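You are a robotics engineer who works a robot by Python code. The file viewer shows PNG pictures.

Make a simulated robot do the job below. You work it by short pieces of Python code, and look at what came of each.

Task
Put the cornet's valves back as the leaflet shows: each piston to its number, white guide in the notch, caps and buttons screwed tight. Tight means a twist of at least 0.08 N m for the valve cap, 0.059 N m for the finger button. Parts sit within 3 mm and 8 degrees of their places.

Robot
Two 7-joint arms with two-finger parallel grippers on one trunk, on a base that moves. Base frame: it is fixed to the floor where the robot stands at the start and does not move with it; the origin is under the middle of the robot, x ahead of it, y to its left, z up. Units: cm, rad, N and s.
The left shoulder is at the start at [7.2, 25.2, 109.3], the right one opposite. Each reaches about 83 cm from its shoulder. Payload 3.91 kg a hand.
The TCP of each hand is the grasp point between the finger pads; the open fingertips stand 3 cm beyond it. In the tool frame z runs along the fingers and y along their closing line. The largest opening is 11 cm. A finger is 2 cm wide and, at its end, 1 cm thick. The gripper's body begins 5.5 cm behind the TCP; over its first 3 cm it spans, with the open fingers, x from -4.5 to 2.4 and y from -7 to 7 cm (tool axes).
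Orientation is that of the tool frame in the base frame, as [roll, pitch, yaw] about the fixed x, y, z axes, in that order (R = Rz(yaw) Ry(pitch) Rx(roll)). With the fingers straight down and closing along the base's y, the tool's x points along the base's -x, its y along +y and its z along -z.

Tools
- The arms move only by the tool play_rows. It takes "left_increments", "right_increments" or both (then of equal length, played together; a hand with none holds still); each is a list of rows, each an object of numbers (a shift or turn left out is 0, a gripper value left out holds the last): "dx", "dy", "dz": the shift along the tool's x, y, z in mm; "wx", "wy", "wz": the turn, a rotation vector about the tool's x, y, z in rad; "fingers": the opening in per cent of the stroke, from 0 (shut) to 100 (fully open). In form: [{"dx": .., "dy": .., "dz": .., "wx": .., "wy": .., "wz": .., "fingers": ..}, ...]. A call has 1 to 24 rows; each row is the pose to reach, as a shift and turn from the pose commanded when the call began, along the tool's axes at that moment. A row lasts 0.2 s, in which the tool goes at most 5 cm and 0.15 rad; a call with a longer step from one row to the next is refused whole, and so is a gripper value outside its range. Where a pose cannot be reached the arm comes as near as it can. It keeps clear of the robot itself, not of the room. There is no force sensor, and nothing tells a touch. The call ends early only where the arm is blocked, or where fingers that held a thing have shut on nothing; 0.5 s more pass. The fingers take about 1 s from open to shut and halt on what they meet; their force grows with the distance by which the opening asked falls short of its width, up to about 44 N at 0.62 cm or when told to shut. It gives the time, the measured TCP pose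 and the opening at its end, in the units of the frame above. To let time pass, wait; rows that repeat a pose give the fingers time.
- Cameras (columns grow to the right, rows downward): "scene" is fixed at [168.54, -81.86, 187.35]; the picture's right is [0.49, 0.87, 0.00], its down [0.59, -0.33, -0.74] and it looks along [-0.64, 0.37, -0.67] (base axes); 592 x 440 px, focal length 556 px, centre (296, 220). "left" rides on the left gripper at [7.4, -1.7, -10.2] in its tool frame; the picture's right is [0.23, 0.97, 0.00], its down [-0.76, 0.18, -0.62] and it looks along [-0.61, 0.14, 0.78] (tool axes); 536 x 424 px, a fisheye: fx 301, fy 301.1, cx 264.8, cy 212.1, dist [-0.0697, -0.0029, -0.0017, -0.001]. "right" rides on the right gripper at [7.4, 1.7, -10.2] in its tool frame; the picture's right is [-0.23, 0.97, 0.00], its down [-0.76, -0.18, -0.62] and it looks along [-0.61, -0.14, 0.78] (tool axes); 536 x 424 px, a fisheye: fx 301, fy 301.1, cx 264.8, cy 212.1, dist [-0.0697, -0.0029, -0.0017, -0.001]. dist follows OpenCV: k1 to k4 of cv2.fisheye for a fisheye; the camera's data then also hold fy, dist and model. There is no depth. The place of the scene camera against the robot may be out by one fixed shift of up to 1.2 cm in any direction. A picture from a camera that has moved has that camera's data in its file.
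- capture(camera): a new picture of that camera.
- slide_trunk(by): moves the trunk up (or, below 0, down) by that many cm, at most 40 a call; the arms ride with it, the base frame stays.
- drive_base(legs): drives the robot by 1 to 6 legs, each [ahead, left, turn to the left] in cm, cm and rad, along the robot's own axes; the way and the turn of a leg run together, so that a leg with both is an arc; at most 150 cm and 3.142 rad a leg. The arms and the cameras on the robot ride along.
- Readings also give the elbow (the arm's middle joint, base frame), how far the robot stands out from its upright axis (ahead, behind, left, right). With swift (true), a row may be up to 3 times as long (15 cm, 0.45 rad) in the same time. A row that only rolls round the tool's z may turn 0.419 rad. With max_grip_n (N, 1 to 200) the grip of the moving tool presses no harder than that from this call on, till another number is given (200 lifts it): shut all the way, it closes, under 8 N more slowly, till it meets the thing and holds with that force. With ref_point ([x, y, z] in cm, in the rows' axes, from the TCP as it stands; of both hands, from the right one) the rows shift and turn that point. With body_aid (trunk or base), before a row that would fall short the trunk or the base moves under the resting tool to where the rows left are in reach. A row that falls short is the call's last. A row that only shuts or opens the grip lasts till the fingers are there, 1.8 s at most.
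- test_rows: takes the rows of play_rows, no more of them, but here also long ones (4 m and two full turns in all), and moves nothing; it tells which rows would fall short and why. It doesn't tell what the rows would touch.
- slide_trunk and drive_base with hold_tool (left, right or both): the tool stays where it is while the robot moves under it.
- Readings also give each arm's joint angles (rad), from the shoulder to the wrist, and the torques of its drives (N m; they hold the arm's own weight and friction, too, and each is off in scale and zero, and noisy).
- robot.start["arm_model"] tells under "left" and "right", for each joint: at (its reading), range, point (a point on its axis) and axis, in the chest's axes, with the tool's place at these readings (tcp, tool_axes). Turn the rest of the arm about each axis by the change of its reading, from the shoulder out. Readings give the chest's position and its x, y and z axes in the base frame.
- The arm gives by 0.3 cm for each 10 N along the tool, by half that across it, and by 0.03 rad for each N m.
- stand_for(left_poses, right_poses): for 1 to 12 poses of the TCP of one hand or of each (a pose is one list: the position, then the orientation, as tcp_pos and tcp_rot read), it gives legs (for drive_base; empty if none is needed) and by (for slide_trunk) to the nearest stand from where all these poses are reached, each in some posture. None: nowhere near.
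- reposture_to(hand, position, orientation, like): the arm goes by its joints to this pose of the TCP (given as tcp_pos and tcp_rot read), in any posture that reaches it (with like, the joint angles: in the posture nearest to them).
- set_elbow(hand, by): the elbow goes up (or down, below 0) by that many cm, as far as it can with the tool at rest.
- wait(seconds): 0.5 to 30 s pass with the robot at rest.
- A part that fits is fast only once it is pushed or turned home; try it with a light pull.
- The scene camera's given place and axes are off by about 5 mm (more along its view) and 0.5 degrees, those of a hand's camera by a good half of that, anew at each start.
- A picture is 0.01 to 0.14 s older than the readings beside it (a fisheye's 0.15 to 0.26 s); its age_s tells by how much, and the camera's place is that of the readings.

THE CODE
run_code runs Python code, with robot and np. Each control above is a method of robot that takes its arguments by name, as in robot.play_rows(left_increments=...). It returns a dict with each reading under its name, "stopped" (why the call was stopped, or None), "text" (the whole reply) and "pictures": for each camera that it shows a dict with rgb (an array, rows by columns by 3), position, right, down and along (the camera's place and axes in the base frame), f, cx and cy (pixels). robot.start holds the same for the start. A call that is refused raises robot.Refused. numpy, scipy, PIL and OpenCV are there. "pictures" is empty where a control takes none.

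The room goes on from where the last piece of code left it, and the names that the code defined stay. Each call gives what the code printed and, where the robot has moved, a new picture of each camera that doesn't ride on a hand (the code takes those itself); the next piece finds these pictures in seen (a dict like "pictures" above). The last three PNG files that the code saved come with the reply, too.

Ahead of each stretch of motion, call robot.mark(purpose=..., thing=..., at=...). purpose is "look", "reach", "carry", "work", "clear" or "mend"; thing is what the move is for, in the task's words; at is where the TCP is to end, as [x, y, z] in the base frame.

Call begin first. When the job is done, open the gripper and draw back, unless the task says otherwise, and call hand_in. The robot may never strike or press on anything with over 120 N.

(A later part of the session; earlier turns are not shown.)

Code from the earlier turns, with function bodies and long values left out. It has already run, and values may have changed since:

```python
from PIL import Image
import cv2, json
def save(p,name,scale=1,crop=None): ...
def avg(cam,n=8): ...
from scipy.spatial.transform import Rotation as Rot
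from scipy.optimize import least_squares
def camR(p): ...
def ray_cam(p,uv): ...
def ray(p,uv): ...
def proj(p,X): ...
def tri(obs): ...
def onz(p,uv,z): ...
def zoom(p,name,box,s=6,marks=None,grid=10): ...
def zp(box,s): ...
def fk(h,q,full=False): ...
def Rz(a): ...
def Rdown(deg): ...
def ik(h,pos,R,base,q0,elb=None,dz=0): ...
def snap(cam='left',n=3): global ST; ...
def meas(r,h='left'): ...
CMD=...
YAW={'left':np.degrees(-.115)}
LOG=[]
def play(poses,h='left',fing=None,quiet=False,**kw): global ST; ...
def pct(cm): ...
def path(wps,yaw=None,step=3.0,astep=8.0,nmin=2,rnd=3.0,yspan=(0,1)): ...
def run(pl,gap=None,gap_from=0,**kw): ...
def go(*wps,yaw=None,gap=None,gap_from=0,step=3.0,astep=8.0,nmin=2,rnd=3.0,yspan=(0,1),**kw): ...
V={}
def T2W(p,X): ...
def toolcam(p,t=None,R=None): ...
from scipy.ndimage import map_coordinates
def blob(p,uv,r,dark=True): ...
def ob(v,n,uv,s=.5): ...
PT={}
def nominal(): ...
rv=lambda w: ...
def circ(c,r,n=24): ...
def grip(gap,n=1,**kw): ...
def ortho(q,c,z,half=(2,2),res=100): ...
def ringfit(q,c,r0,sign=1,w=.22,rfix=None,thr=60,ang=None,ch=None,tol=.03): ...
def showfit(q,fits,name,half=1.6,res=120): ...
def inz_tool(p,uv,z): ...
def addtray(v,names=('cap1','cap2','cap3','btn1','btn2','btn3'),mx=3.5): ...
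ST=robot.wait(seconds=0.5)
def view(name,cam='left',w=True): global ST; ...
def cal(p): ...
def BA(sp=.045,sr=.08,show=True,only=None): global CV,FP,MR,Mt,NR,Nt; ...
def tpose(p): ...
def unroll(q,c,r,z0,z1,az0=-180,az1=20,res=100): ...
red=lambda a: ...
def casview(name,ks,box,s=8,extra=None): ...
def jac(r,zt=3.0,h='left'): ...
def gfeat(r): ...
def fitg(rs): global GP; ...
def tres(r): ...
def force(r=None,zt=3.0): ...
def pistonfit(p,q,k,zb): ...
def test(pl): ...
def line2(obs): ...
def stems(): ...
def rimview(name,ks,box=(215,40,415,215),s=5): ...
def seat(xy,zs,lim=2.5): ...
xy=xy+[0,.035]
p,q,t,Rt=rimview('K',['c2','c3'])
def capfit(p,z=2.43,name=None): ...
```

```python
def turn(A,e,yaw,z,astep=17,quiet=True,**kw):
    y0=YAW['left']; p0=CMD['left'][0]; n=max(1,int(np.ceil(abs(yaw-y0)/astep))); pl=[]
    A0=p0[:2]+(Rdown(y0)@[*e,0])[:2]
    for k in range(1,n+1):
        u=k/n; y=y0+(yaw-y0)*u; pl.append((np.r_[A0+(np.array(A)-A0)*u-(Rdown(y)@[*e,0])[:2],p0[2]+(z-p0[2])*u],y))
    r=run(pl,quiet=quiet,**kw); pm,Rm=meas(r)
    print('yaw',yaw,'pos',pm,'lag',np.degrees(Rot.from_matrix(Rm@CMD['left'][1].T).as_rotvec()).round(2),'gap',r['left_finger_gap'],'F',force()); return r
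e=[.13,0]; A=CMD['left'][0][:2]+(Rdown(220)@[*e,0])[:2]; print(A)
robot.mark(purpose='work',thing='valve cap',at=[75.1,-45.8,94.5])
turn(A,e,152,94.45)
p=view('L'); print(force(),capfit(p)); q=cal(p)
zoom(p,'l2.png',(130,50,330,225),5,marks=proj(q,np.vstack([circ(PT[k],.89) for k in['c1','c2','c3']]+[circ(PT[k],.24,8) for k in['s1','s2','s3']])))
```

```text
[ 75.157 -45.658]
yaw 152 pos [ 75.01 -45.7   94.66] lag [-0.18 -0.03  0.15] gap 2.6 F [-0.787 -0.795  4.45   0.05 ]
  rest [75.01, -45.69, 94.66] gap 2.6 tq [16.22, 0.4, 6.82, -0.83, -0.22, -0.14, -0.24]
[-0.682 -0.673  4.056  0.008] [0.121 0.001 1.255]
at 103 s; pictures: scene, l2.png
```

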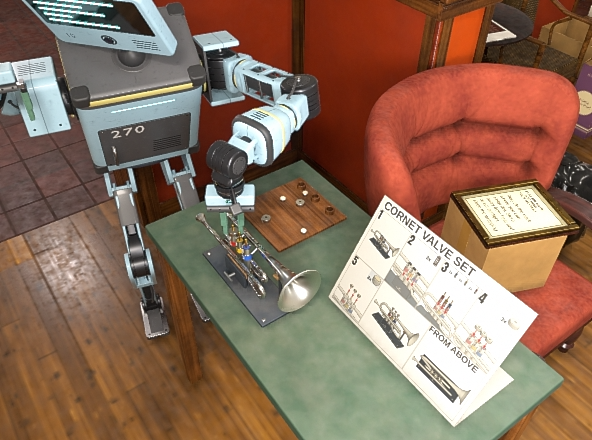

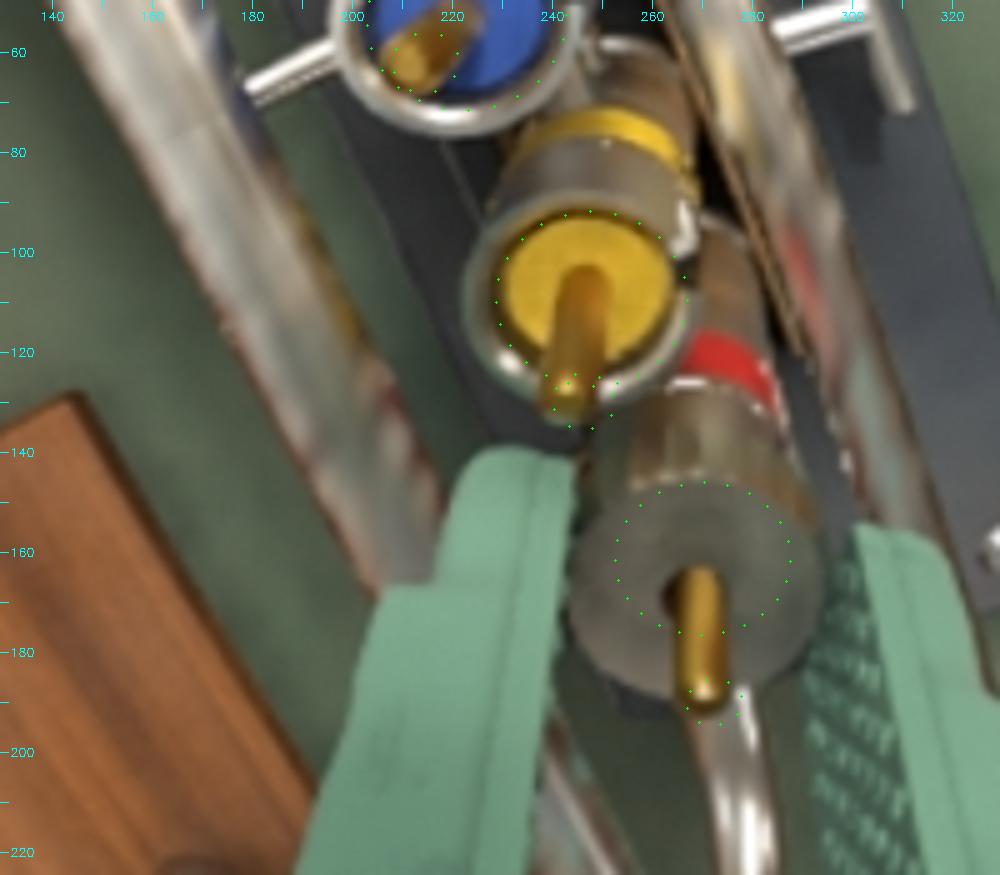

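```python
A=A+[-.02,-.02]; e=[.11,0]
for yw in [110,50,0,-45]:
    turn(A,e,yw,94.45,astep=15); F=force()
    if abs(F[3])>.15 or np.linalg.norm(F[:2])>5: break
p=view('M'); print(force(),capfit(p)); q=cal(p)
zoom(p,'l2.png',(170,90,370,265),5,marks=proj(q,np.vstack([circ(PT[k],.89) for k in['c1','c2','c3']]+[circ(PT[k],.24,8) for k in['s1','s2','s3']])))
```

```text
yaw 110 pos [ 75.04 -45.65  94.64] lag [-0.23 -0.05 -0.07] gap 2.59 F [-0.744 -0.892  3.939  0.047]
yaw 50 pos [ 75.04 -45.56  94.62] lag [-0.15  0.09 -0.41] gap 2.57 F [-2.948 -0.569  2.45   0.005]
yaw 0 pos [ 75.21 -45.66  94.54] lag [-0.21  0.4  -0.21] gap 2.57 F [-1.626 -2.022  1.737  0.083]
yaw -45 pos [ 75.25 -45.81  94.53] lag [-0.39 -0.02 -0.18] gap 2.57 F [-1.472 -2.58   2.39   0.057]
  rest [75.25, -45.81, 94.53] gap 2.57 tq [17.31, 1.54, 7.04, -0.97, -0.42, 0.16, -0.21]
[-1.042 -2.353  2.351 -0.03 ] [0.161 0.003 1.272]
at 108 s; pictures: scene, l2.png
```

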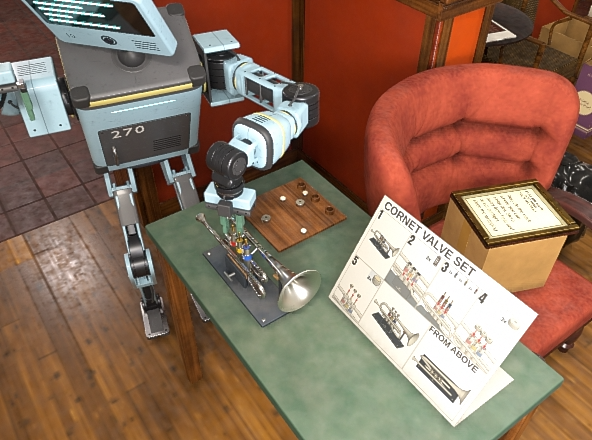

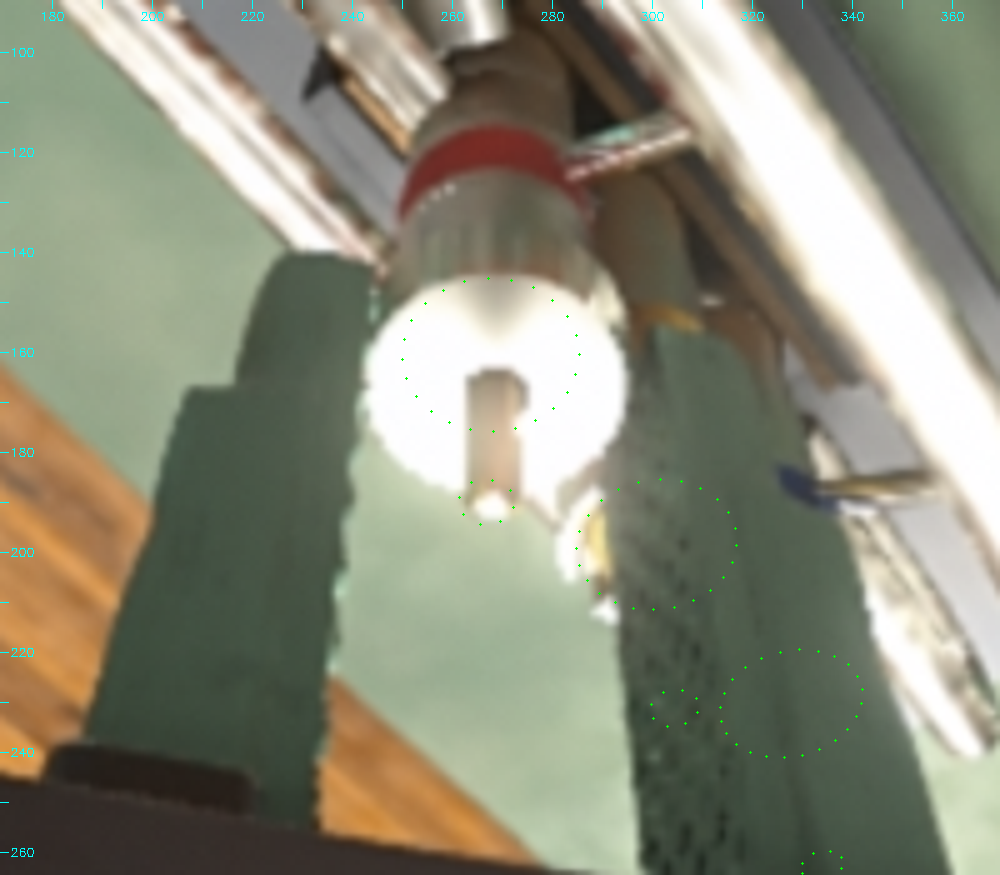

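```python
def rewind(A,yaw,zg,ztop,gap,grip_n,astep=21):
    p0=CMD['left'][0].copy(); y0=YAW['left']
    play([(p0+[0,0,.12],Rdown(y0),pct(gap))]*2,quiet=True); print('open',ST['left_finger_gap'],force())
    pl=[]
    if ztop is None:
        n=int(np.ceil((yaw-y0)/astep)); pl=[(np.r_[A,zg],y0+(yaw-y0)*k/n) for k in range(1,n+1)]
    else:
        n=int(np.ceil((yaw-y0)/astep))
        for k in range(1,n+1):
            y=y0+(yaw-y0)*k/n; u=min(1,(y-y0)/55,(yaw-y)/55); u=u*u*(3-2*u)
            pl.append((np.r_[A,zg+(ztop-zg)*u],y))
    run(pl,quiet=True); print('rewound',ST['left_tcp_pos'],force())
    if grip_n: grip(0,max_grip_n=grip_n,quiet=True); print('grip',ST['left_finger_gap'],force())
A=np.array([75.09,-45.74])
rewind(A,230,94.6,97.5,3.5,None)
p,q,t,Rt=rimview('N',['c2','c3']); print(Rt.T@(PT['c1']-t),capfit(p,t[2]-92.1))
```

```text
open 3.47 [-0.151 -0.043  1.22  -0.026]
Traceback (most recent call last):
  File "code61", line 16, in <module>
    rewind(A,230,94.6,97.5,3.5,None)
    ~~~~~~^^^^^^^^^^^^^^^^^^^^^^^^^^
  File "code61", line 13, in rewind
    run(pl,quiet=True); print('rewound',ST['left_tcp_pos'],force())
    ~~~^^^^^^^^^^^^^^^
  File "code10", line 42, in run
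    r=play([(pl[i][0],Rdown(pl[i][1]),(pct(gap) if gap is not None and i>=gap_from else None)) for i in ii],**kw); YAW['left']=pl[ii[-1]][1]
  File "code10", line 16, in play
    r=robot.play_rows(**{h+'_increments':rows},**kw); ST=r
Refused: row 1 steps farther than a row can; nothing moved
at 108 s; pictures: scene
```

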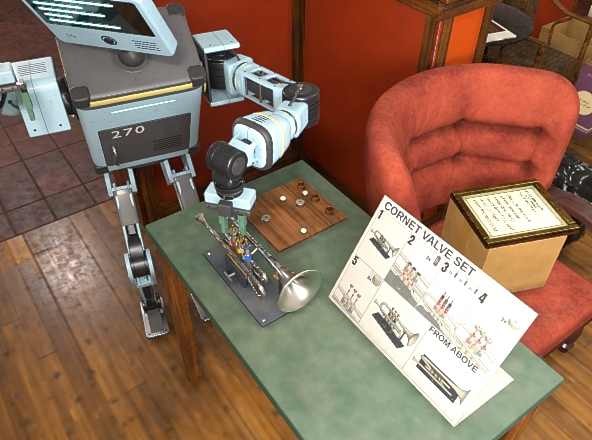

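```python
def run(pl,gap=None,gap_from=0,quiet=False,**kw):
    """pl: (pos,yaw[,gap cm])"""
    global ST
    n=len(pl)
    for ii in np.array_split(np.arange(n),int(np.ceil(n/24))):
        p0,R0_=CMD['left']; rows=[]
        for i in ii:
            d=R0_.T@(np.array(pl[i][0])-p0)*10; row=dict(dx=float(d[0]),dy=float(d[1]),dz=float(d[2]),wz=float(-np.radians(pl[i][1]-YAW['left'])))
            g=pl[i][2] if len(pl[i])>2 else (gap if i>=gap_from else None)
            if g is not None: row['fingers']=float(pct(g))
            rows.append(row)
        r=robot.play_rows(left_increments=rows,**kw); ST=r
        YAW['left']=pl[ii[-1]][1]; CMD['left']=[np.array(pl[ii[-1]][0],float),Rdown(YAW['left'])]
        LOG.append(('left',CMD['left'][0].copy(),CMD['left'][1].copy(),{k:v for k,v in r.items() if k not in('pictures','text')}))
        if r['stopped']: print('STOPPED',r['text']); raise RuntimeError('stopped')
        p,R=meas(r); er=np.degrees(Rot.from_matrix(R@CMD['left'][1].T).as_rotvec())
        if not quiet or np.abs(er).max()>1.5: print('t',r['clock'],'pos',p,'err',p-CMD['left'][0],'rot',er.round(2),'gap',r['left_finger_gap'],'\n   q',r['left_joint angles'],'F',force())
    return r
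def rewind_rows(A,yaw,zg,ztop,astep=22.5):
    p0=CMD['left'][0]; y0=YAW['left']
    pl=[(np.r_[A,(p0[2]+ztop)/2],y0+8),(np.r_[A,ztop],y0+16)]
    n=int(np.ceil((yaw-24-y0-16)/astep)); pl+=[(np.r_[A,ztop],y) for y in np.linspace(y0+16,yaw-24,n+1)[1:]]
    pl+=[(np.r_[A,zg+(ztop-zg)*u],yaw-dy) for u,dy in [(.6,16),(.2,8),(0,0)]]
    return pl
run(rewind_rows(A,230,94.62,97.5))
p,q,t,Rt=rimview('N',['c2','c3']); print(Rt.T@(PT['c1']-t),capfit(p,t[2]-92.1))
```

```text
t 111.9 pos [ 75.03 -45.76  94.6 ] err [-0.06 -0.02 -0.02] rot [0.1  0.11 0.13] gap 3.47 
   q [2.36, 0.421, -1.826, 1.501, -1.321, 1.449, 2.025] F [-0.132  0.029  0.4    0.072]
  rest [75.01, -45.77, 94.6] gap 3.47 tq [17.75, -0.3, 7.98, -1.64, -0.03, -0.14, -0.29]
c2 [-0.013  0.082  0.   ] 50
c3 [-0.019  0.077  0.   ] 61
true tcp [ 75.04  -45.854  94.596] cmd [ 75.09 -45.74  94.62] F [ 0.116 -0.297  0.24   0.056]
[ 0.057 -0.013  3.214] [ 0.06  -0.018  1.274]
at 112 s; pictures: scene, l2.png
```

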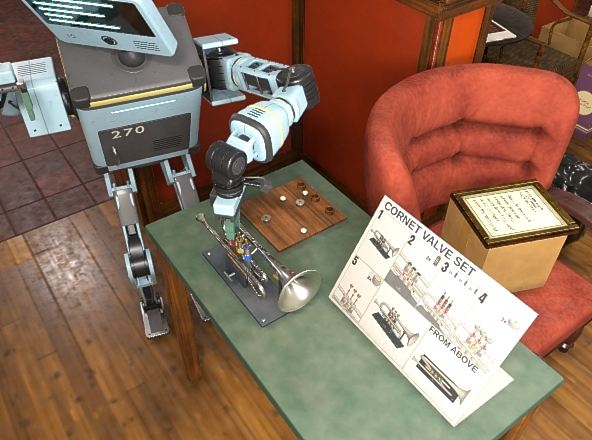

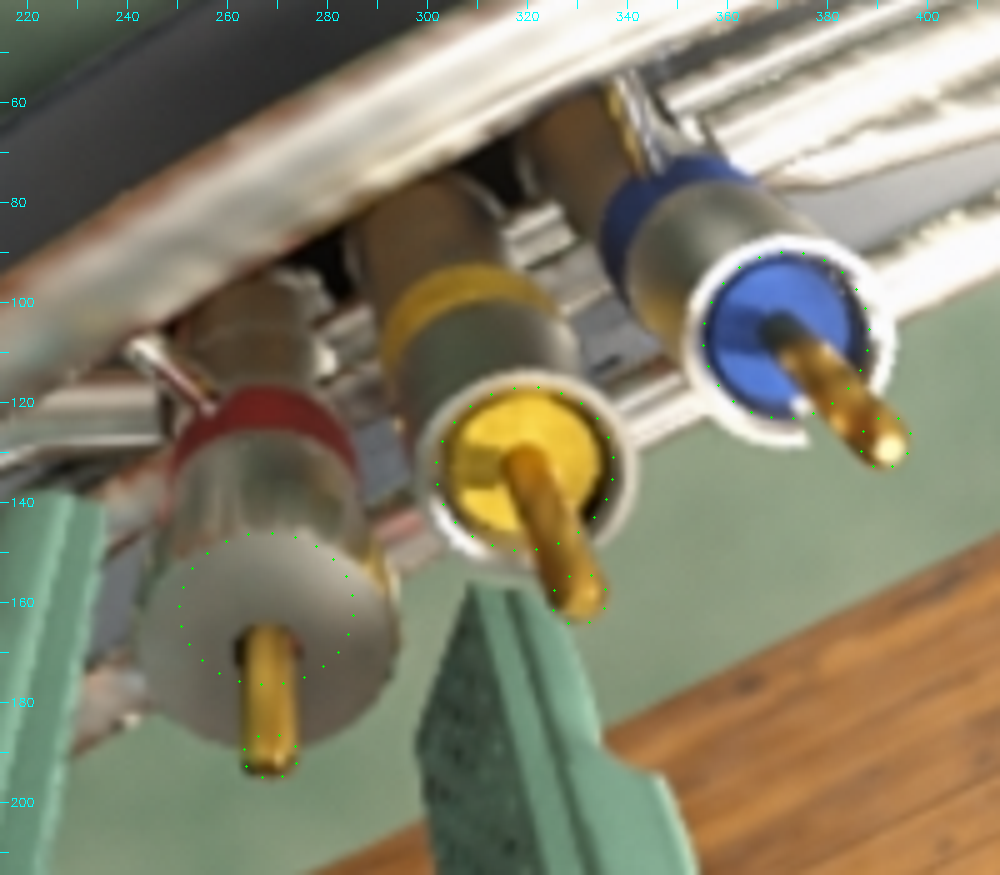

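```python
grip(0,max_grip_n=10,quiet=True); print(ST['left_finger_gap'],force())
e=[.05,0]; A=CMD['left'][0][:2]+(Rdown(230)@[*e,0])[:2]*.6
for yw in [200,170,140,110,80,50,20,-10,-40]:
    turn(A,e,yw,94.58,astep=15); F=force()
    if abs(F[3])>.14 or np.linalg.norm(F[:2])>5: break
p=view('O'); print(force(),capfit(p)); q=cal(p)
zoom(p,'l2.png',(170,70,370,245),5,marks=proj(q,np.vstack([circ(PT[k],.89) for k in['c1','c2','c3']]+[circ(PT[k],.24,8) for k in['s1','s2','s3']])))
```

```text
2.64 [ 0.076 -0.028 -0.637 -0.002]
yaw 200 pos [ 75.   -45.74  94.59] lag [-0.16  0.18 -0.29] gap 2.64 F [ 0.302 -0.514 -0.179 -0.007]
yaw 170 pos [ 75.01 -45.75  94.58] lag [ 0.08  0.28 -0.31] gap 2.64 F [-0.945 -1.574 -0.173  0.03 ]
yaw 140 pos [ 74.99 -45.72  94.58] lag [-0.43 -0.01 -0.17] gap 2.64 F [ 0.167 -3.595 -0.578  0.028]
yaw 110 pos [ 75.   -45.67  94.62] lag [-0.28 -0.07 -0.13] gap 2.59 F [ 0.587 -1.403 -0.616 -0.058]
yaw 80 pos [ 75.04 -45.67  94.62] lag [-0.12 -0.01 -0.1 ] gap 2.55 F [ 1.711  1.217  0.026 -0.035]
yaw 50 pos [ 75.1  -45.56  94.49] lag [ 0.02 -0.06 -0.23] gap 2.55 F [1.652 1.13  0.345 0.025]
yaw 20 pos [ 75.12 -45.6   94.48] lag [ 0.11 -0.2  -0.31] gap 2.55 F [1.774 1.517 0.295 0.034]
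yaw -10 pos [ 75.02 -45.7   94.47] lag [ 0.01 -0.12 -0.06] gap 2.55 F [ 1.059 -0.648 -0.563  0.012]
yaw -40 pos [ 75.   -45.73  94.46] lag [-0.18 -0.07 -0.2 ] gap 2.55 F [ 1.633 -1.915 -0.819 -0.008]
  rest [75.0, -45.73, 94.46] gap 2.55 tq [18.05, 0.99, 8.04, -0.19, 0.21, 0.37, -0.22]
[ 1.992 -2.117 -0.645 -0.016] [ 0.15  -0.005  1.269]
at 121 s; pictures: scene, l2.png
```

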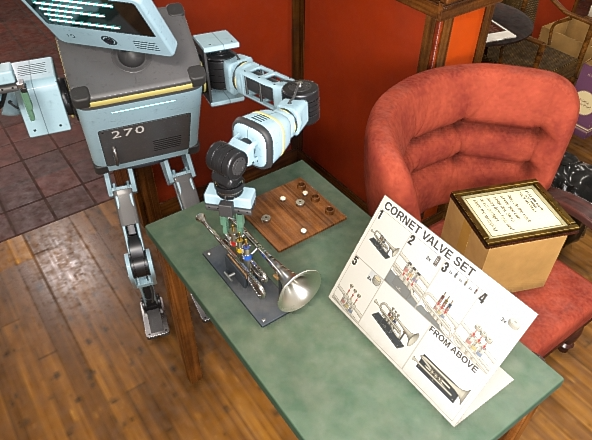

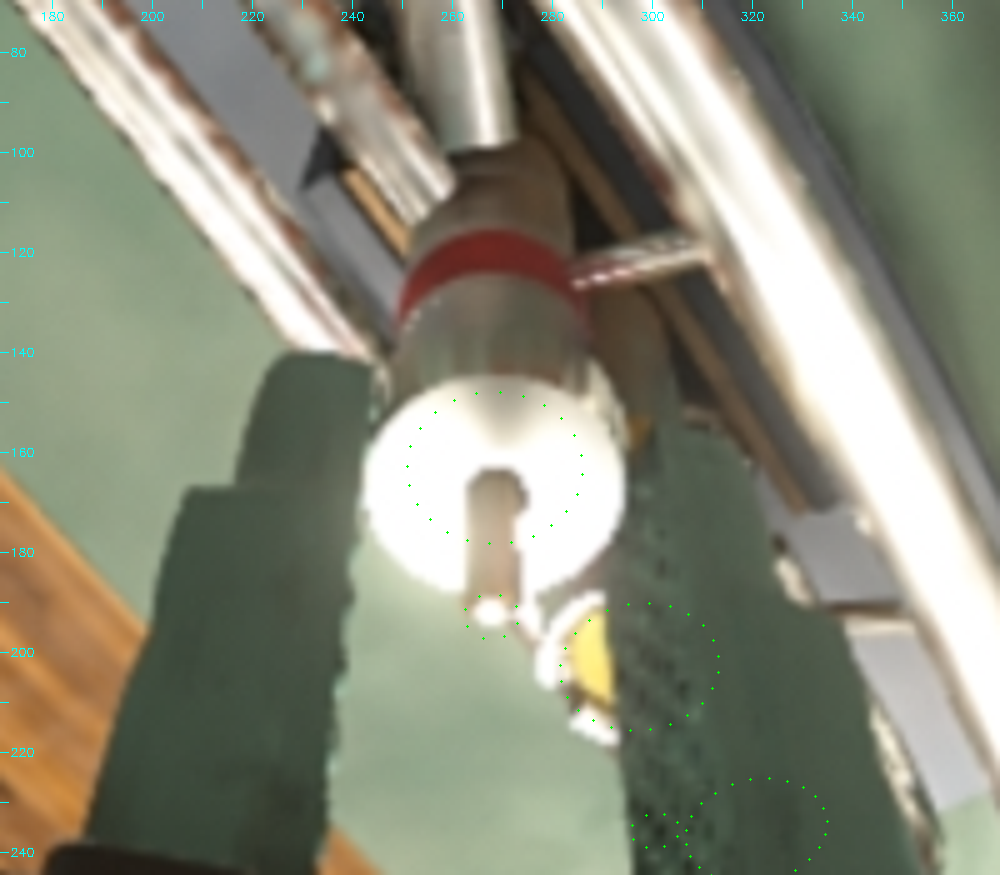

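```python
def opengrip(gap,dz=.06):
    p0=CMD['left'][0]; run([(p0+[0,0,dz],YAW['left'],gap)]*2,quiet=True); print('open',ST['left_finger_gap'],force())
opengrip(3.5)
A=np.array([75.11,-45.73])
run(rewind_rows(A,230,94.62,97.5))
p,q,t,Rt=rimview('P',['c2','c3']); print(Rt.T@(PT['c1']-t),capfit(p,t[2]-92.1),capfit(p,t[2]-92.0))
```

```text
open 3.5 [ 0.151 -0.076  0.773 -0.054]
t 125.5 pos [ 75.01 -45.72  94.53] err [-0.1   0.01 -0.09] rot [-0.14 -0.08  0.08] gap 3.5 
   q [2.393, 0.414, -1.876, 1.504, -1.288, 1.41, 2.018] F [-0.266 -0.218  0.627  0.05 ]
  rest [75.02, -45.7, 94.53] gap 3.5 tq [17.9, 0.17, 7.84, -1.63, -0.02, -0.13, -0.26]
c2 [0.04  0.083 0.   ] 56
c3 [0.025 0.09  0.   ] 56
true tcp [ 75.066 -45.818  94.561] cmd [ 75.11 -45.73  94.62] F [ 0.211 -0.36   0.092  0.03 ]
[ 0.02  -0.021  3.178] [ 0.052 -0.024  1.255] [-0.008 -0.009  1.267]
at 126 s; pictures: scene, l2.png
```

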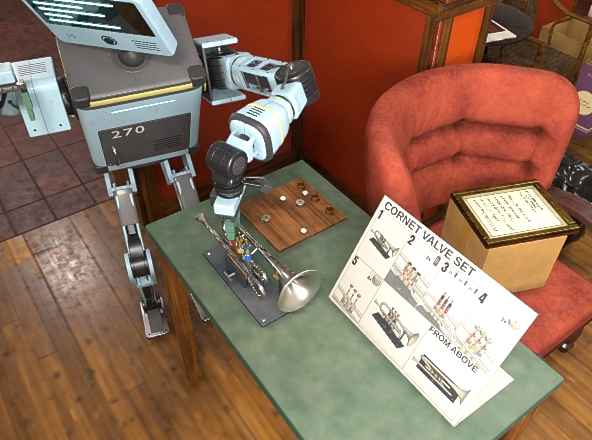

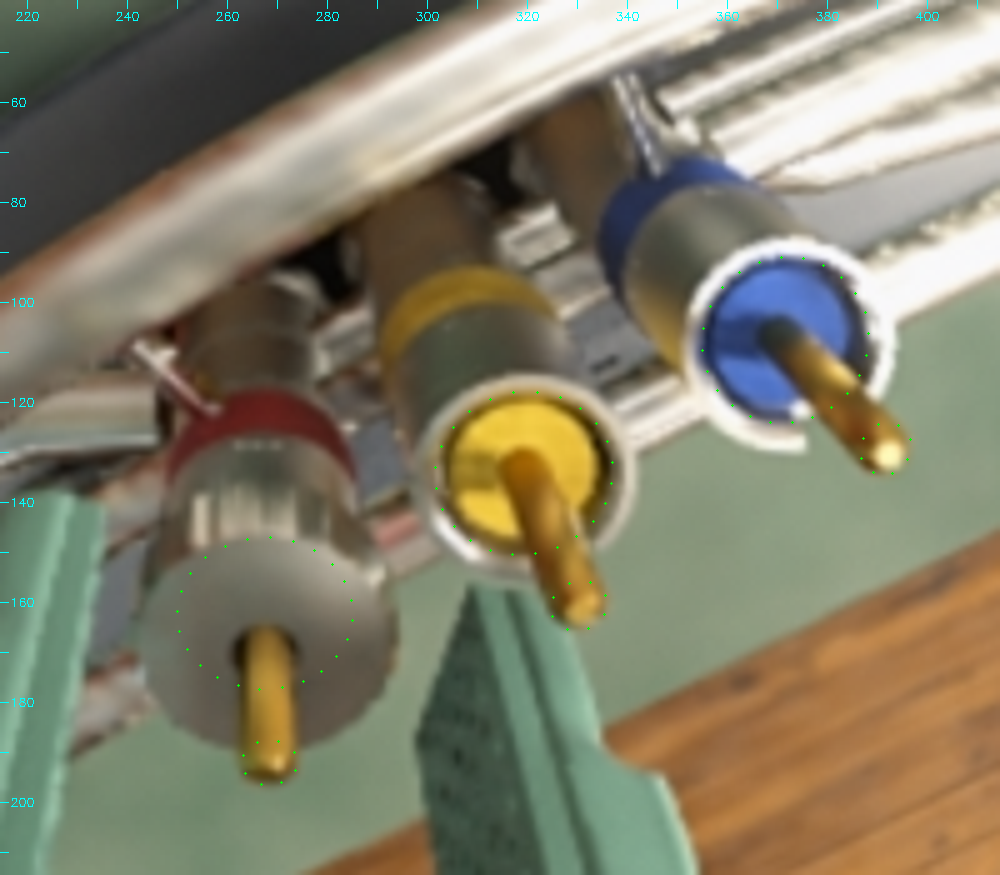

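```python
def shift(p1,p2,box):
    a1=p1['rgb'].astype(float);a2=p2['rgb'].astype(float); yy,xx=np.mgrid[box[1]:box[3],box[0]:box[2]]
    def f(x): return np.concatenate([(map_coordinates(a2[...,c],[yy+x[1],xx+x[0]],order=3)*x[2]+x[3]-a1[yy,xx,c]).ravel() for c in range(3)])
    return least_squares(f,[0.1,.5,1,0.1],loss='soft_l1',f_scale=5,diff_step=1e-3).x[:2]
for n,bx in dict(band=(258,113,280,130),capfar=(250,181,261,192),capfar2=(277,181,288,192),capnear=(258,143,278,151),tip=(260,190,276,198),hole=(258,160,278,170),s2=(323,152,340,168)).items(): print(n,shift(V['N'],V['P'],bx))
grip(0,max_grip_n=10,quiet=True); print(ST['left_finger_gap'],force())
go([*A,94.78],nmin=1,quiet=True); print(ST['left_tcp_pos'],force())
```

```text
band [-0.044  0.648]
capfar [-0.369  0.242]
capfar2 [-0.04   0.075]
capnear [4.437 3.538]
tip [-0.093  1.241]
hole [-0.048  0.464]
s2 [-0.012  1.529]
2.58 [ 0.122 -0.174 -0.304 -0.005]
[75.0, -45.69, 94.53] [ 0.495 -0.951 -5.409  0.011]
at 127 s; pictures: scene
```

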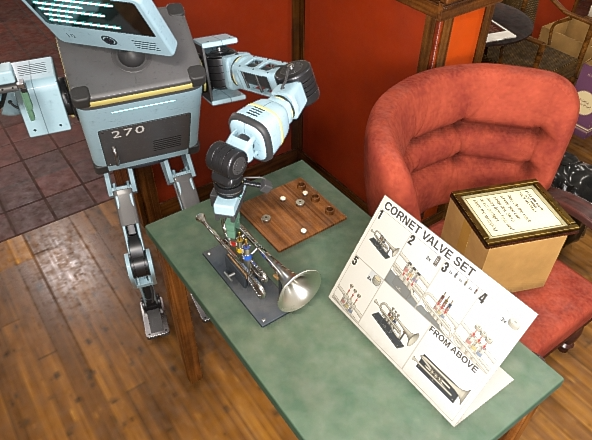

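```python
e=[.02,0]; A=A+[.01,0]
turn(A,e,222,94.6,astep=8)
for yw in [195,165,135,105,75,45,15,-15,-42]:
    turn(A,e,yw,94.58,astep=15); F=force()
    if abs(F[3])>.14 or np.linalg.norm(F[:2])>5: break
p=view('Q'); print(force(),capfit(p)); q=cal(p)
zoom(p,'l2.png',(170,70,370,245),5)
```

```text
yaw 222 pos [ 75.01 -45.69  94.53] lag [-0.11 -0.02 -0.17] gap 2.59 F [-0.426 -0.471 -1.424  0.039]
yaw 195 pos [ 75.01 -45.7   94.52] lag [-0.03 -0.01 -0.39] gap 2.59 F [-0.301 -0.498 -0.459  0.058]
yaw 165 pos [ 75.01 -45.72  94.52] lag [-0.1  -0.03 -0.3 ] gap 2.59 F [ 0.256 -0.276  0.615  0.034]
yaw 135 pos [ 75.01 -45.73  94.51] lag [-0.02 -0.06 -0.21] gap 2.59 F [-0.189 -0.075 -0.039 -0.033]
yaw 105 pos [ 75.   -45.74  94.51] lag [-0.05  0.2  -0.46] gap 2.59 F [-3.294 -1.418 -0.503  0.049]
yaw 75 pos [ 74.99 -45.74  94.5 ] lag [ 0.06  0.43 -0.42] gap 2.59 F [-3.17  -1.482 -2.245  0.086]
yaw 45 pos [ 74.97 -45.74  94.49] lag [ 0.19  0.19 -0.39] gap 2.59 F [-1.978 -2.417 -2.729  0.089]
yaw 15 pos [ 74.97 -45.72  94.49] lag [ 0.03  0.48 -0.36] gap 2.59 F [-3.249 -2.044 -0.7    0.042]
yaw -15 pos [ 74.97 -45.71  94.48] lag [ 0.11  0.27 -0.39] gap 2.59 F [-2.833  0.396 -0.306  0.054]
yaw -42 pos [ 74.96 -45.76  94.6 ] lag [ 0.28  0.44 -0.26] gap 2.59 F [-2.416  0.002  0.021  0.031]
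  rest [74.96, -45.76, 94.6] gap 2.59 tq [18.68, -0.17, 8.46, -1.07, -0.48, -0.39, -0.22]
[-2.206 -0.038 -0.186 -0.006] [ 0.048 -0.009  1.27 ]
at 136 s; pictures: scene, l2.png
```

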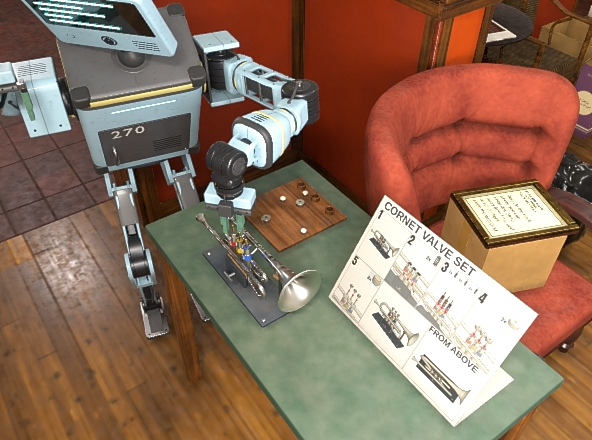

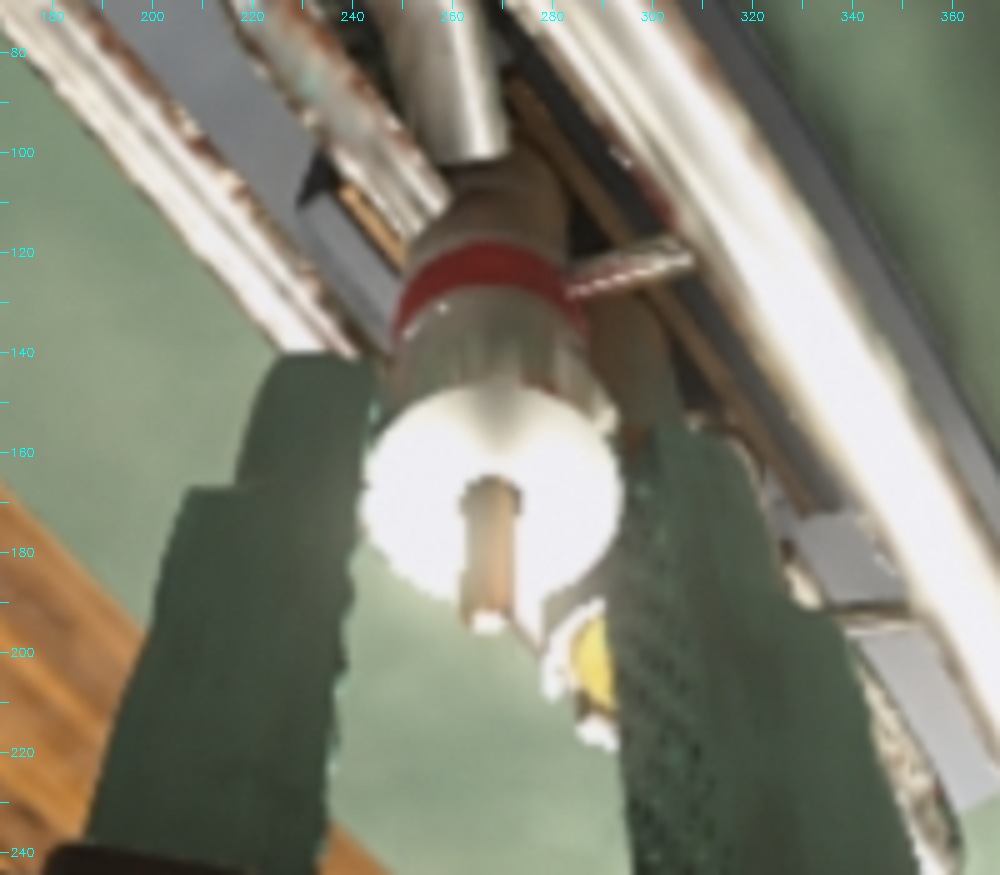

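```python
opengrip(3.5)
A=np.array([75.09,-45.74])
run(rewind_rows(A,230,94.6,97.5))
p,q,t,Rt=rimview('R',['c2','c3']); print(Rt.T@(PT['c1']-t),capfit(p,t[2]-92.0),capfit(p,t[2]-91.9))
for n,bx in dict(band=(258,113,280,130),capfar=(250,181,261,192),capfar2=(277,181,288,192),tip=(260,190,276,198),hole=(258,160,278,170),s2=(323,152,340,168)).items(): print(n,shift(V['P'],V['R'],bx))
```

```text
open 3.47 [ 0.143 -0.104  0.019 -0.054]
t 140.0 pos [ 75.12 -45.83  94.55] err [ 0.03 -0.09 -0.05] rot [ 0.03 -0.14  0.08] gap 3.47 
   q [2.452, 0.394, -1.96, 1.504, -1.225, 1.354, 1.998] F [ 0.379 -0.253 -0.381  0.057]
  rest [75.12, -45.81, 94.57] gap 3.47 tq [17.52, 0.48, 7.68, -2.05, -0.04, -0.12, -0.24]
c2 [0.043 0.112 0.   ] 66
c3 [0.028 0.125 0.   ] 59
true tcp [ 75.069 -45.897  94.576] cmd [ 75.09 -45.74  94.6 ] F [ 0.156 -0.407  0.274  0.013]
[ 0.077 -0.074  3.194] [ 0.091 -0.057  1.256] [ 0.033 -0.046  1.271]
band [-0.361 -1.181]
capfar [ 0.019 -1.794]
capfar2 [-1.167 -1.813]
tip [-0.638 -1.629]
hole [ 0.307 -2.579]
s2 [-0.584 -1.654]
at 141 s; pictures: scene, l2.png
```

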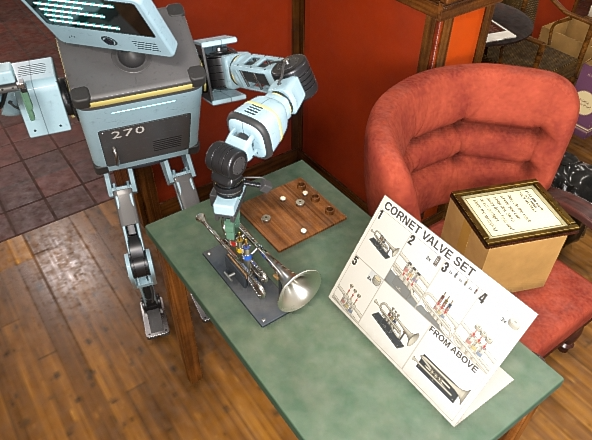

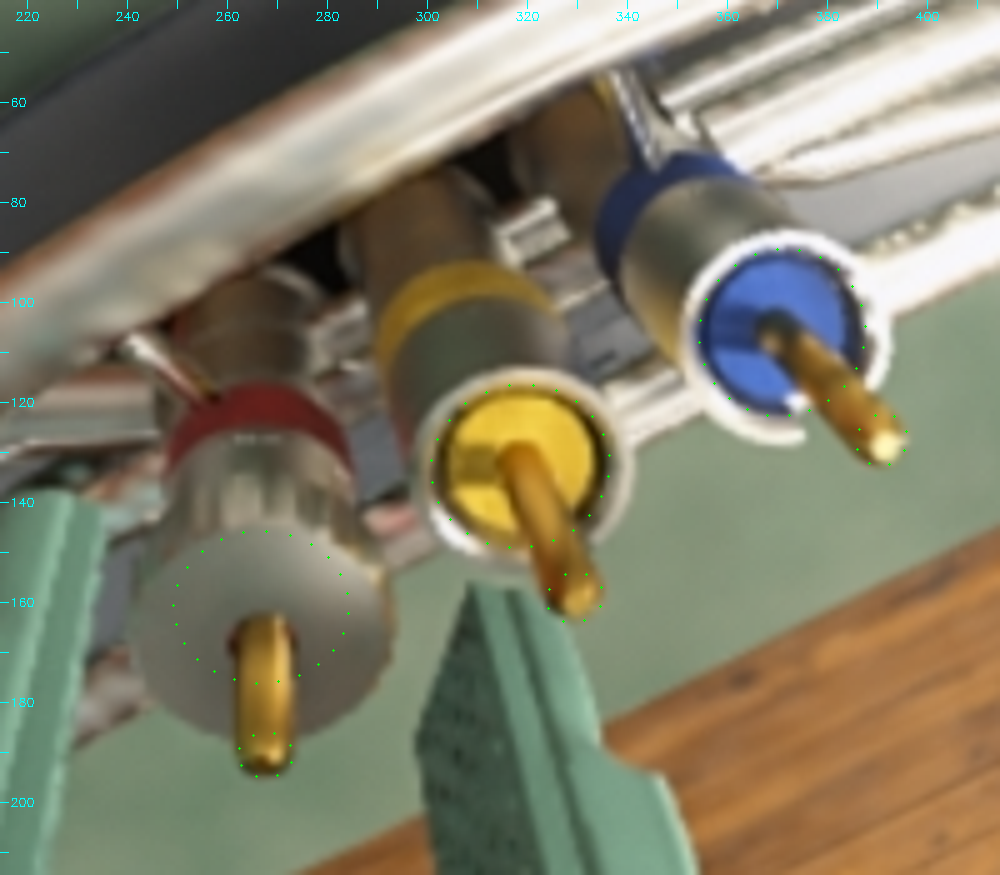

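```python
A=A+[0,.05]
run([(np.r_[A,94.58],230,0)]*1+[(np.r_[A,94.58],230,0)],max_grip_n=10,quiet=True); print(ST['left_finger_gap'],force())
e=[.02,0]
for yw in [200,170,140,110,80,50,20,-10,-40]:
    turn(A,e,yw,94.58,astep=15); F=force()
    if abs(F[3])>.14 or np.linalg.norm(F[:2])>6: break
    A=A+F[:2]*.008
p=view('S'); print(force(),capfit(p)); q=cal(p)
zoom(p,'l2.png',(170,70,370,245),5)
```

```text
2.58 [ 1.275  1.86  -0.009 -0.019]
yaw 200 pos [ 75.08 -45.78  94.54] lag [ 0.09 -0.15  0.05] gap 2.57 F [ 0.233 -0.56   0.145  0.071]
yaw 170 pos [ 75.08 -45.8   94.54] lag [-0.19 -0.2  -0.26] gap 2.57 F [ 3.066 -2.014 -0.856  0.066]
yaw 140 pos [ 75.01 -45.73  94.56] lag [-0.16 -0.24 -0.11] gap 2.57 F [ 0.435 -2.263  0.437  0.012]
yaw 110 pos [ 74.98 -45.68  94.56] lag [ 0.18 -0.15 -0.07] gap 2.61 F [-0.745 -0.155  0.046  0.006]
yaw 80 pos [ 74.98 -45.68  94.64] lag [-0.05  0.04 -0.21] gap 2.62 F [-2.206  0.148  0.401  0.057]
yaw 50 pos [ 75.02 -45.7   94.66] lag [-0.06 -0.07 -0.06] gap 2.62 F [-0.021  0.5   -0.504  0.018]
yaw 20 pos [ 75.03 -45.68  94.61] lag [ 0.05 -0.04 -0.08] gap 2.62 F [ 0.364 -0.476 -0.246  0.083]
yaw -10 pos [ 75.06 -45.68  94.62] lag [ 0.07  0.22 -0.  ] gap 2.62 F [-1.151  0.953  0.531  0.03 ]
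yaw -40 pos [ 75.13 -45.75  94.57] lag [-0.28  0.08 -0.2 ] gap 2.61 F [-0.557 -2.241 -0.355  0.03 ]
  rest [75.12, -45.75, 94.57] gap 2.63 tq [18.4, 1.06, 7.75, -1.21, -0.44, 0.28, -0.24]
[-0.855 -2.812 -0.222  0.011] [ 0.212 -0.024  1.255]
at 150 s; pictures: scene, l2.png
```

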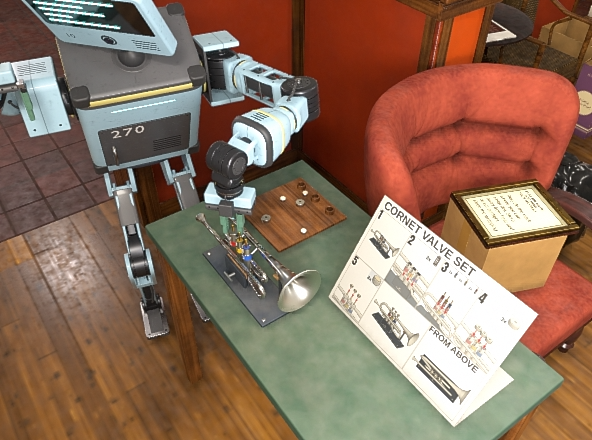

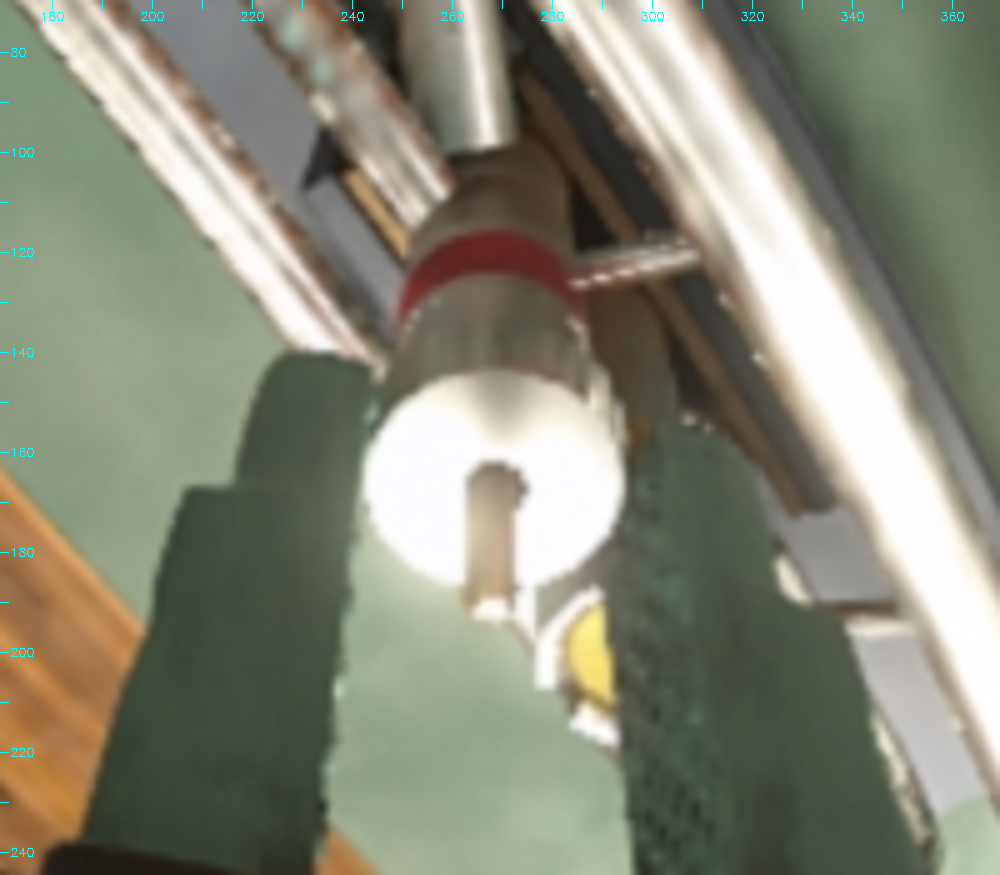

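```python
turn(A,e,-47,94.58,astep=7,max_grip_n=20)
p=view('T'); print(force(),capfit(p))
def knurl(p):
    c=capfit(p,2.6); tc=toolcam(p); return cv2.resize(unroll(tc,[c[0],c[1],0],1.33,2.2,4.0,-90,70),None,fx=3,fy=1)
Image.fromarray(np.vstack([knurl(V[k]) for k in 'RSTPQ'])).save('l.png')
Image.fromarray(np.hstack([cv2.resize(V[k]['rgb'][120:200,235:302],None,fx=9,fy=9,interpolation=cv2.INTER_CUBIC) for k in 'ST'])).save('l2.png')
```

```text
yaw -47 pos [ 75.1  -45.75  94.57] lag [-0.23 -0.09  0.33] gap 2.55 F [ 1.571 -1.709 -0.233  0.1  ]
  rest [75.1, -45.75, 94.57] gap 2.55 tq [17.85, 0.47, 8.04, -0.21, 0.33, 0.34, -0.3]
[ 2.434 -1.762 -0.499  0.062] [ 0.199 -0.016  1.246]
at 151 s; pictures: scene, l.png, l2.png
```

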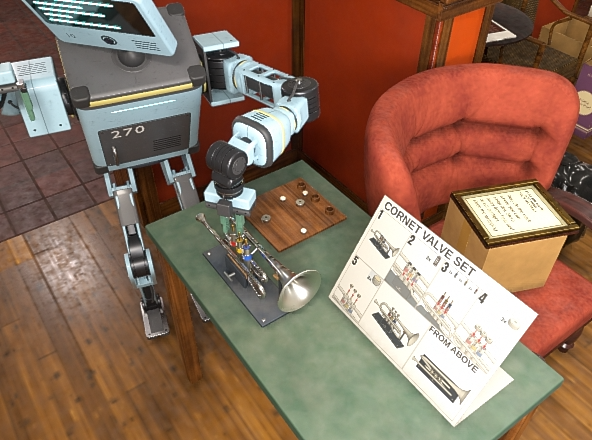

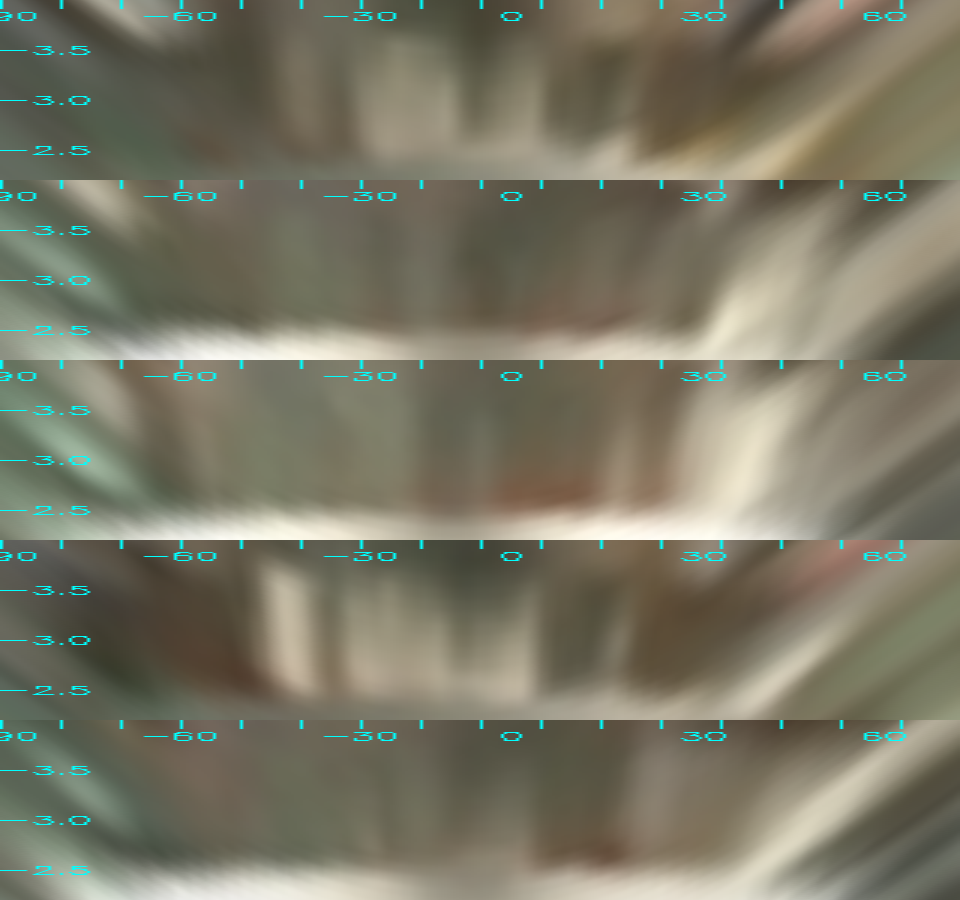

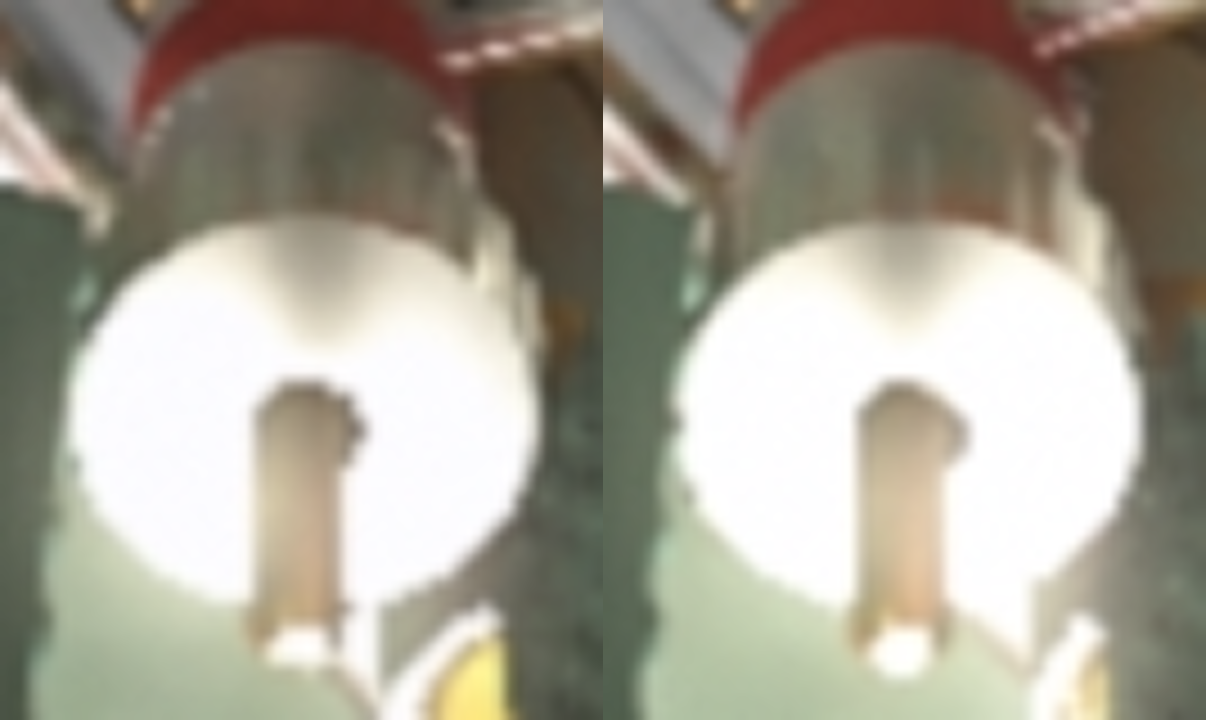

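```python
def favg(n=4):
    global ST
    Fs=[]
    for i in range(n): ST=robot.wait(seconds=.5); Fs.append(force())
    print(np.array(Fs)[:,3]); return np.mean(Fs,0)
print(favg(4),ST['left_joint angles'],ST['left_tcp_rot'])
for l in LOG:
    r=l[3]; print(round(r['clock']),r['left_joint angles'][6],r['left_joint torques'][6],r['left_finger_gap'],end=' | ')
```

```text
[0.075 0.086 0.079 0.033]
[ 2.196 -1.913 -0.17   0.068] [2.234, 0.443, -1.644, 1.506, -1.445, 1.56, -2.786] [-3.14, 0.004, 2.327]
8 -0.981 -0.26 3.04 | 10 -0.983 -0.28 3.04 | 11 -0.986 -0.19 1.38 | 14 -1.194 -0.19 1.38 | 15 -1.185 -0.3 1.38 | 16 -1.187 -0.2 2.57 | 19 -0.26 -0.32 2.57 | 21 -0.257 -0.22 1.38 | 24 -0.435 -0.22 1.38 | 25 -0.414 -0.17 1.38 | 26 -0.414 -0.23 2.59 | 29 -0.522 -0.24 2.59 | 31 -0.508 -0.16 2.59 | 32 -0.508 -0.27 1.35 | 35 -0.531 -0.23 1.35 | 37 -0.529 -0.24 1.35 | 38 -0.529 -0.24 2.6 | 42 -0.199 -0.27 2.6 | 44 -0.201 -0.25 0.37 | 47 -0.258 -0.21 0.41 | 49 -0.255 -0.22 0.41 | 51 -0.241 -0.26 0.41 | 52 -0.239 -0.21 0.41 | 54 -0.239 -0.21 0.41 | 54 -0.237 -0.23 2.01 | 58 -1.541 -0.18 2.02 | 60 -1.552 -0.22 0.39 | 63 -0.398 -0.28 0.42 | 65 -0.419 -0.18 0.42 | 67 -0.408 -0.23 0.42 | 68 -0.407 -0.27 0.42 | 69 -0.408 -0.25 1.99 | 73 -0.489 -0.28 1.99 | 76 -0.489 -0.21 0.42 | 79 -0.529 -0.17 0.42 | 81 -0.586 -0.21 0.42 | 83 -0.571 -0.17 0.42 | 84 -0.567 -0.24 0.42 | 85 -0.569 -0.26 2.01 | 89 0.785 -0.22 3.8 | 91 0.787 -0.23 2.64 | 94 1.843 -0.19 2.64 | 95 1.847 -0.18 2.64 | 97 1.85 -0.25 2.64 | 98 1.859 -0.21 2.64 | 99 1.859 -0.21 2.64 | 100 1.859 -0.28 2.6 | 100 1.861 -0.21 2.6 | 102 0.681 -0.28 2.6 | 104 -0.051 -0.28 2.59 | 105 -1.105 -0.24 2.57 | 106 -1.979 -0.31 2.57 | 107 -2.754 -0.29 2.57 | 108 -2.754 -0.2 3.47 | 112 2.025 -0.29 3.47 | 113 2.021 -0.22 2.64 | 114 1.499 -0.23 2.64 |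 115 0.976 -0.25 2.64 | 116 0.463 -0.28 2.64 | 117 -0.056 -0.18 2.59 | 117 -0.576 -0.2 2.55 | 118 -1.101 -0.26 2.55 | 119 -1.623 -0.27 2.55 | 120 -2.147 -0.24 2.55 | 120 -2.67 -0.22 2.55 | 122 -2.672 -0.17 3.5 | 126 2.018 -0.29 3.5 | 127 2.014 -0.22 2.58 | 127 2.014 -0.23 2.59 | 128 1.869 -0.27 2.59 | 129 1.405 -0.28 2.59 | 130 0.883 -0.25 2.59 | 130 0.37 -0.19 2.59 | 131 -0.157 -0.28 2.59 | 132 -0.677 -0.31 2.59 | 133 -1.194 -0.32 2.59 | 133 -1.719 -0.28 2.59 | 134 -2.241 -0.29 2.59 | 135 -2.709 -0.26 2.59 | 136 -2.705 -0.18 3.47 | 140 1.998 -0.29 3.47 | 142 1.997 -0.2 2.58 | 142 1.487 -0.29 2.57 | 143 0.965 -0.31 2.57 | 144 0.452 -0.25 2.57 | 145 -0.065 -0.23 2.61 | 146 -0.588 -0.28 2.62 | 147 -1.107 -0.24 2.62 | 148 -1.625 -0.32 2.62 | 148 -2.149 -0.25 2.62 | 149 -2.672 -0.27 2.61 | 150 -2.784 -0.33 2.55 |
at 153 s; pictures: scene
```

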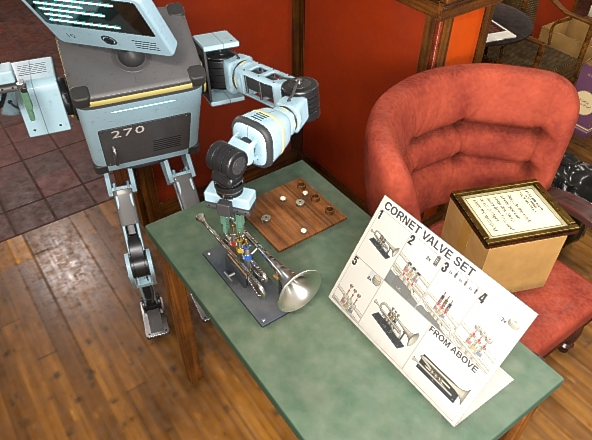

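```python
print(test([(CMD['left'][0],-55)]))
A=A+[.03,-.03]
turn(A,e,-54,94.58,astep=7)
print(favg(3),ST['left_joint angles'],ST['left_tcp_rot'])
p=view('U',w=False)
Image.fromarray(np.hstack([cv2.resize(V[k]['rgb'][120:200,235:302],None,fx=7,fy=7,interpolation=cv2.INTER_CUBIC) for k in 'STU'])).save('l2.png')
```

```text
every row is in reach
yaw -54 pos [ 75.08 -45.73  94.55] lag [-0.24 -0.06  0.22] gap 2.55 F [ 0.481 -0.095  2.026  0.109]
[0.061 0.033 0.043]
[0.526 0.278 2.247 0.046] [2.229, 0.443, -1.637, 1.504, -1.45, 1.566, -2.909] [-3.14, 0.004, 2.203]
at 155 s; pictures: scene, l2.png
```

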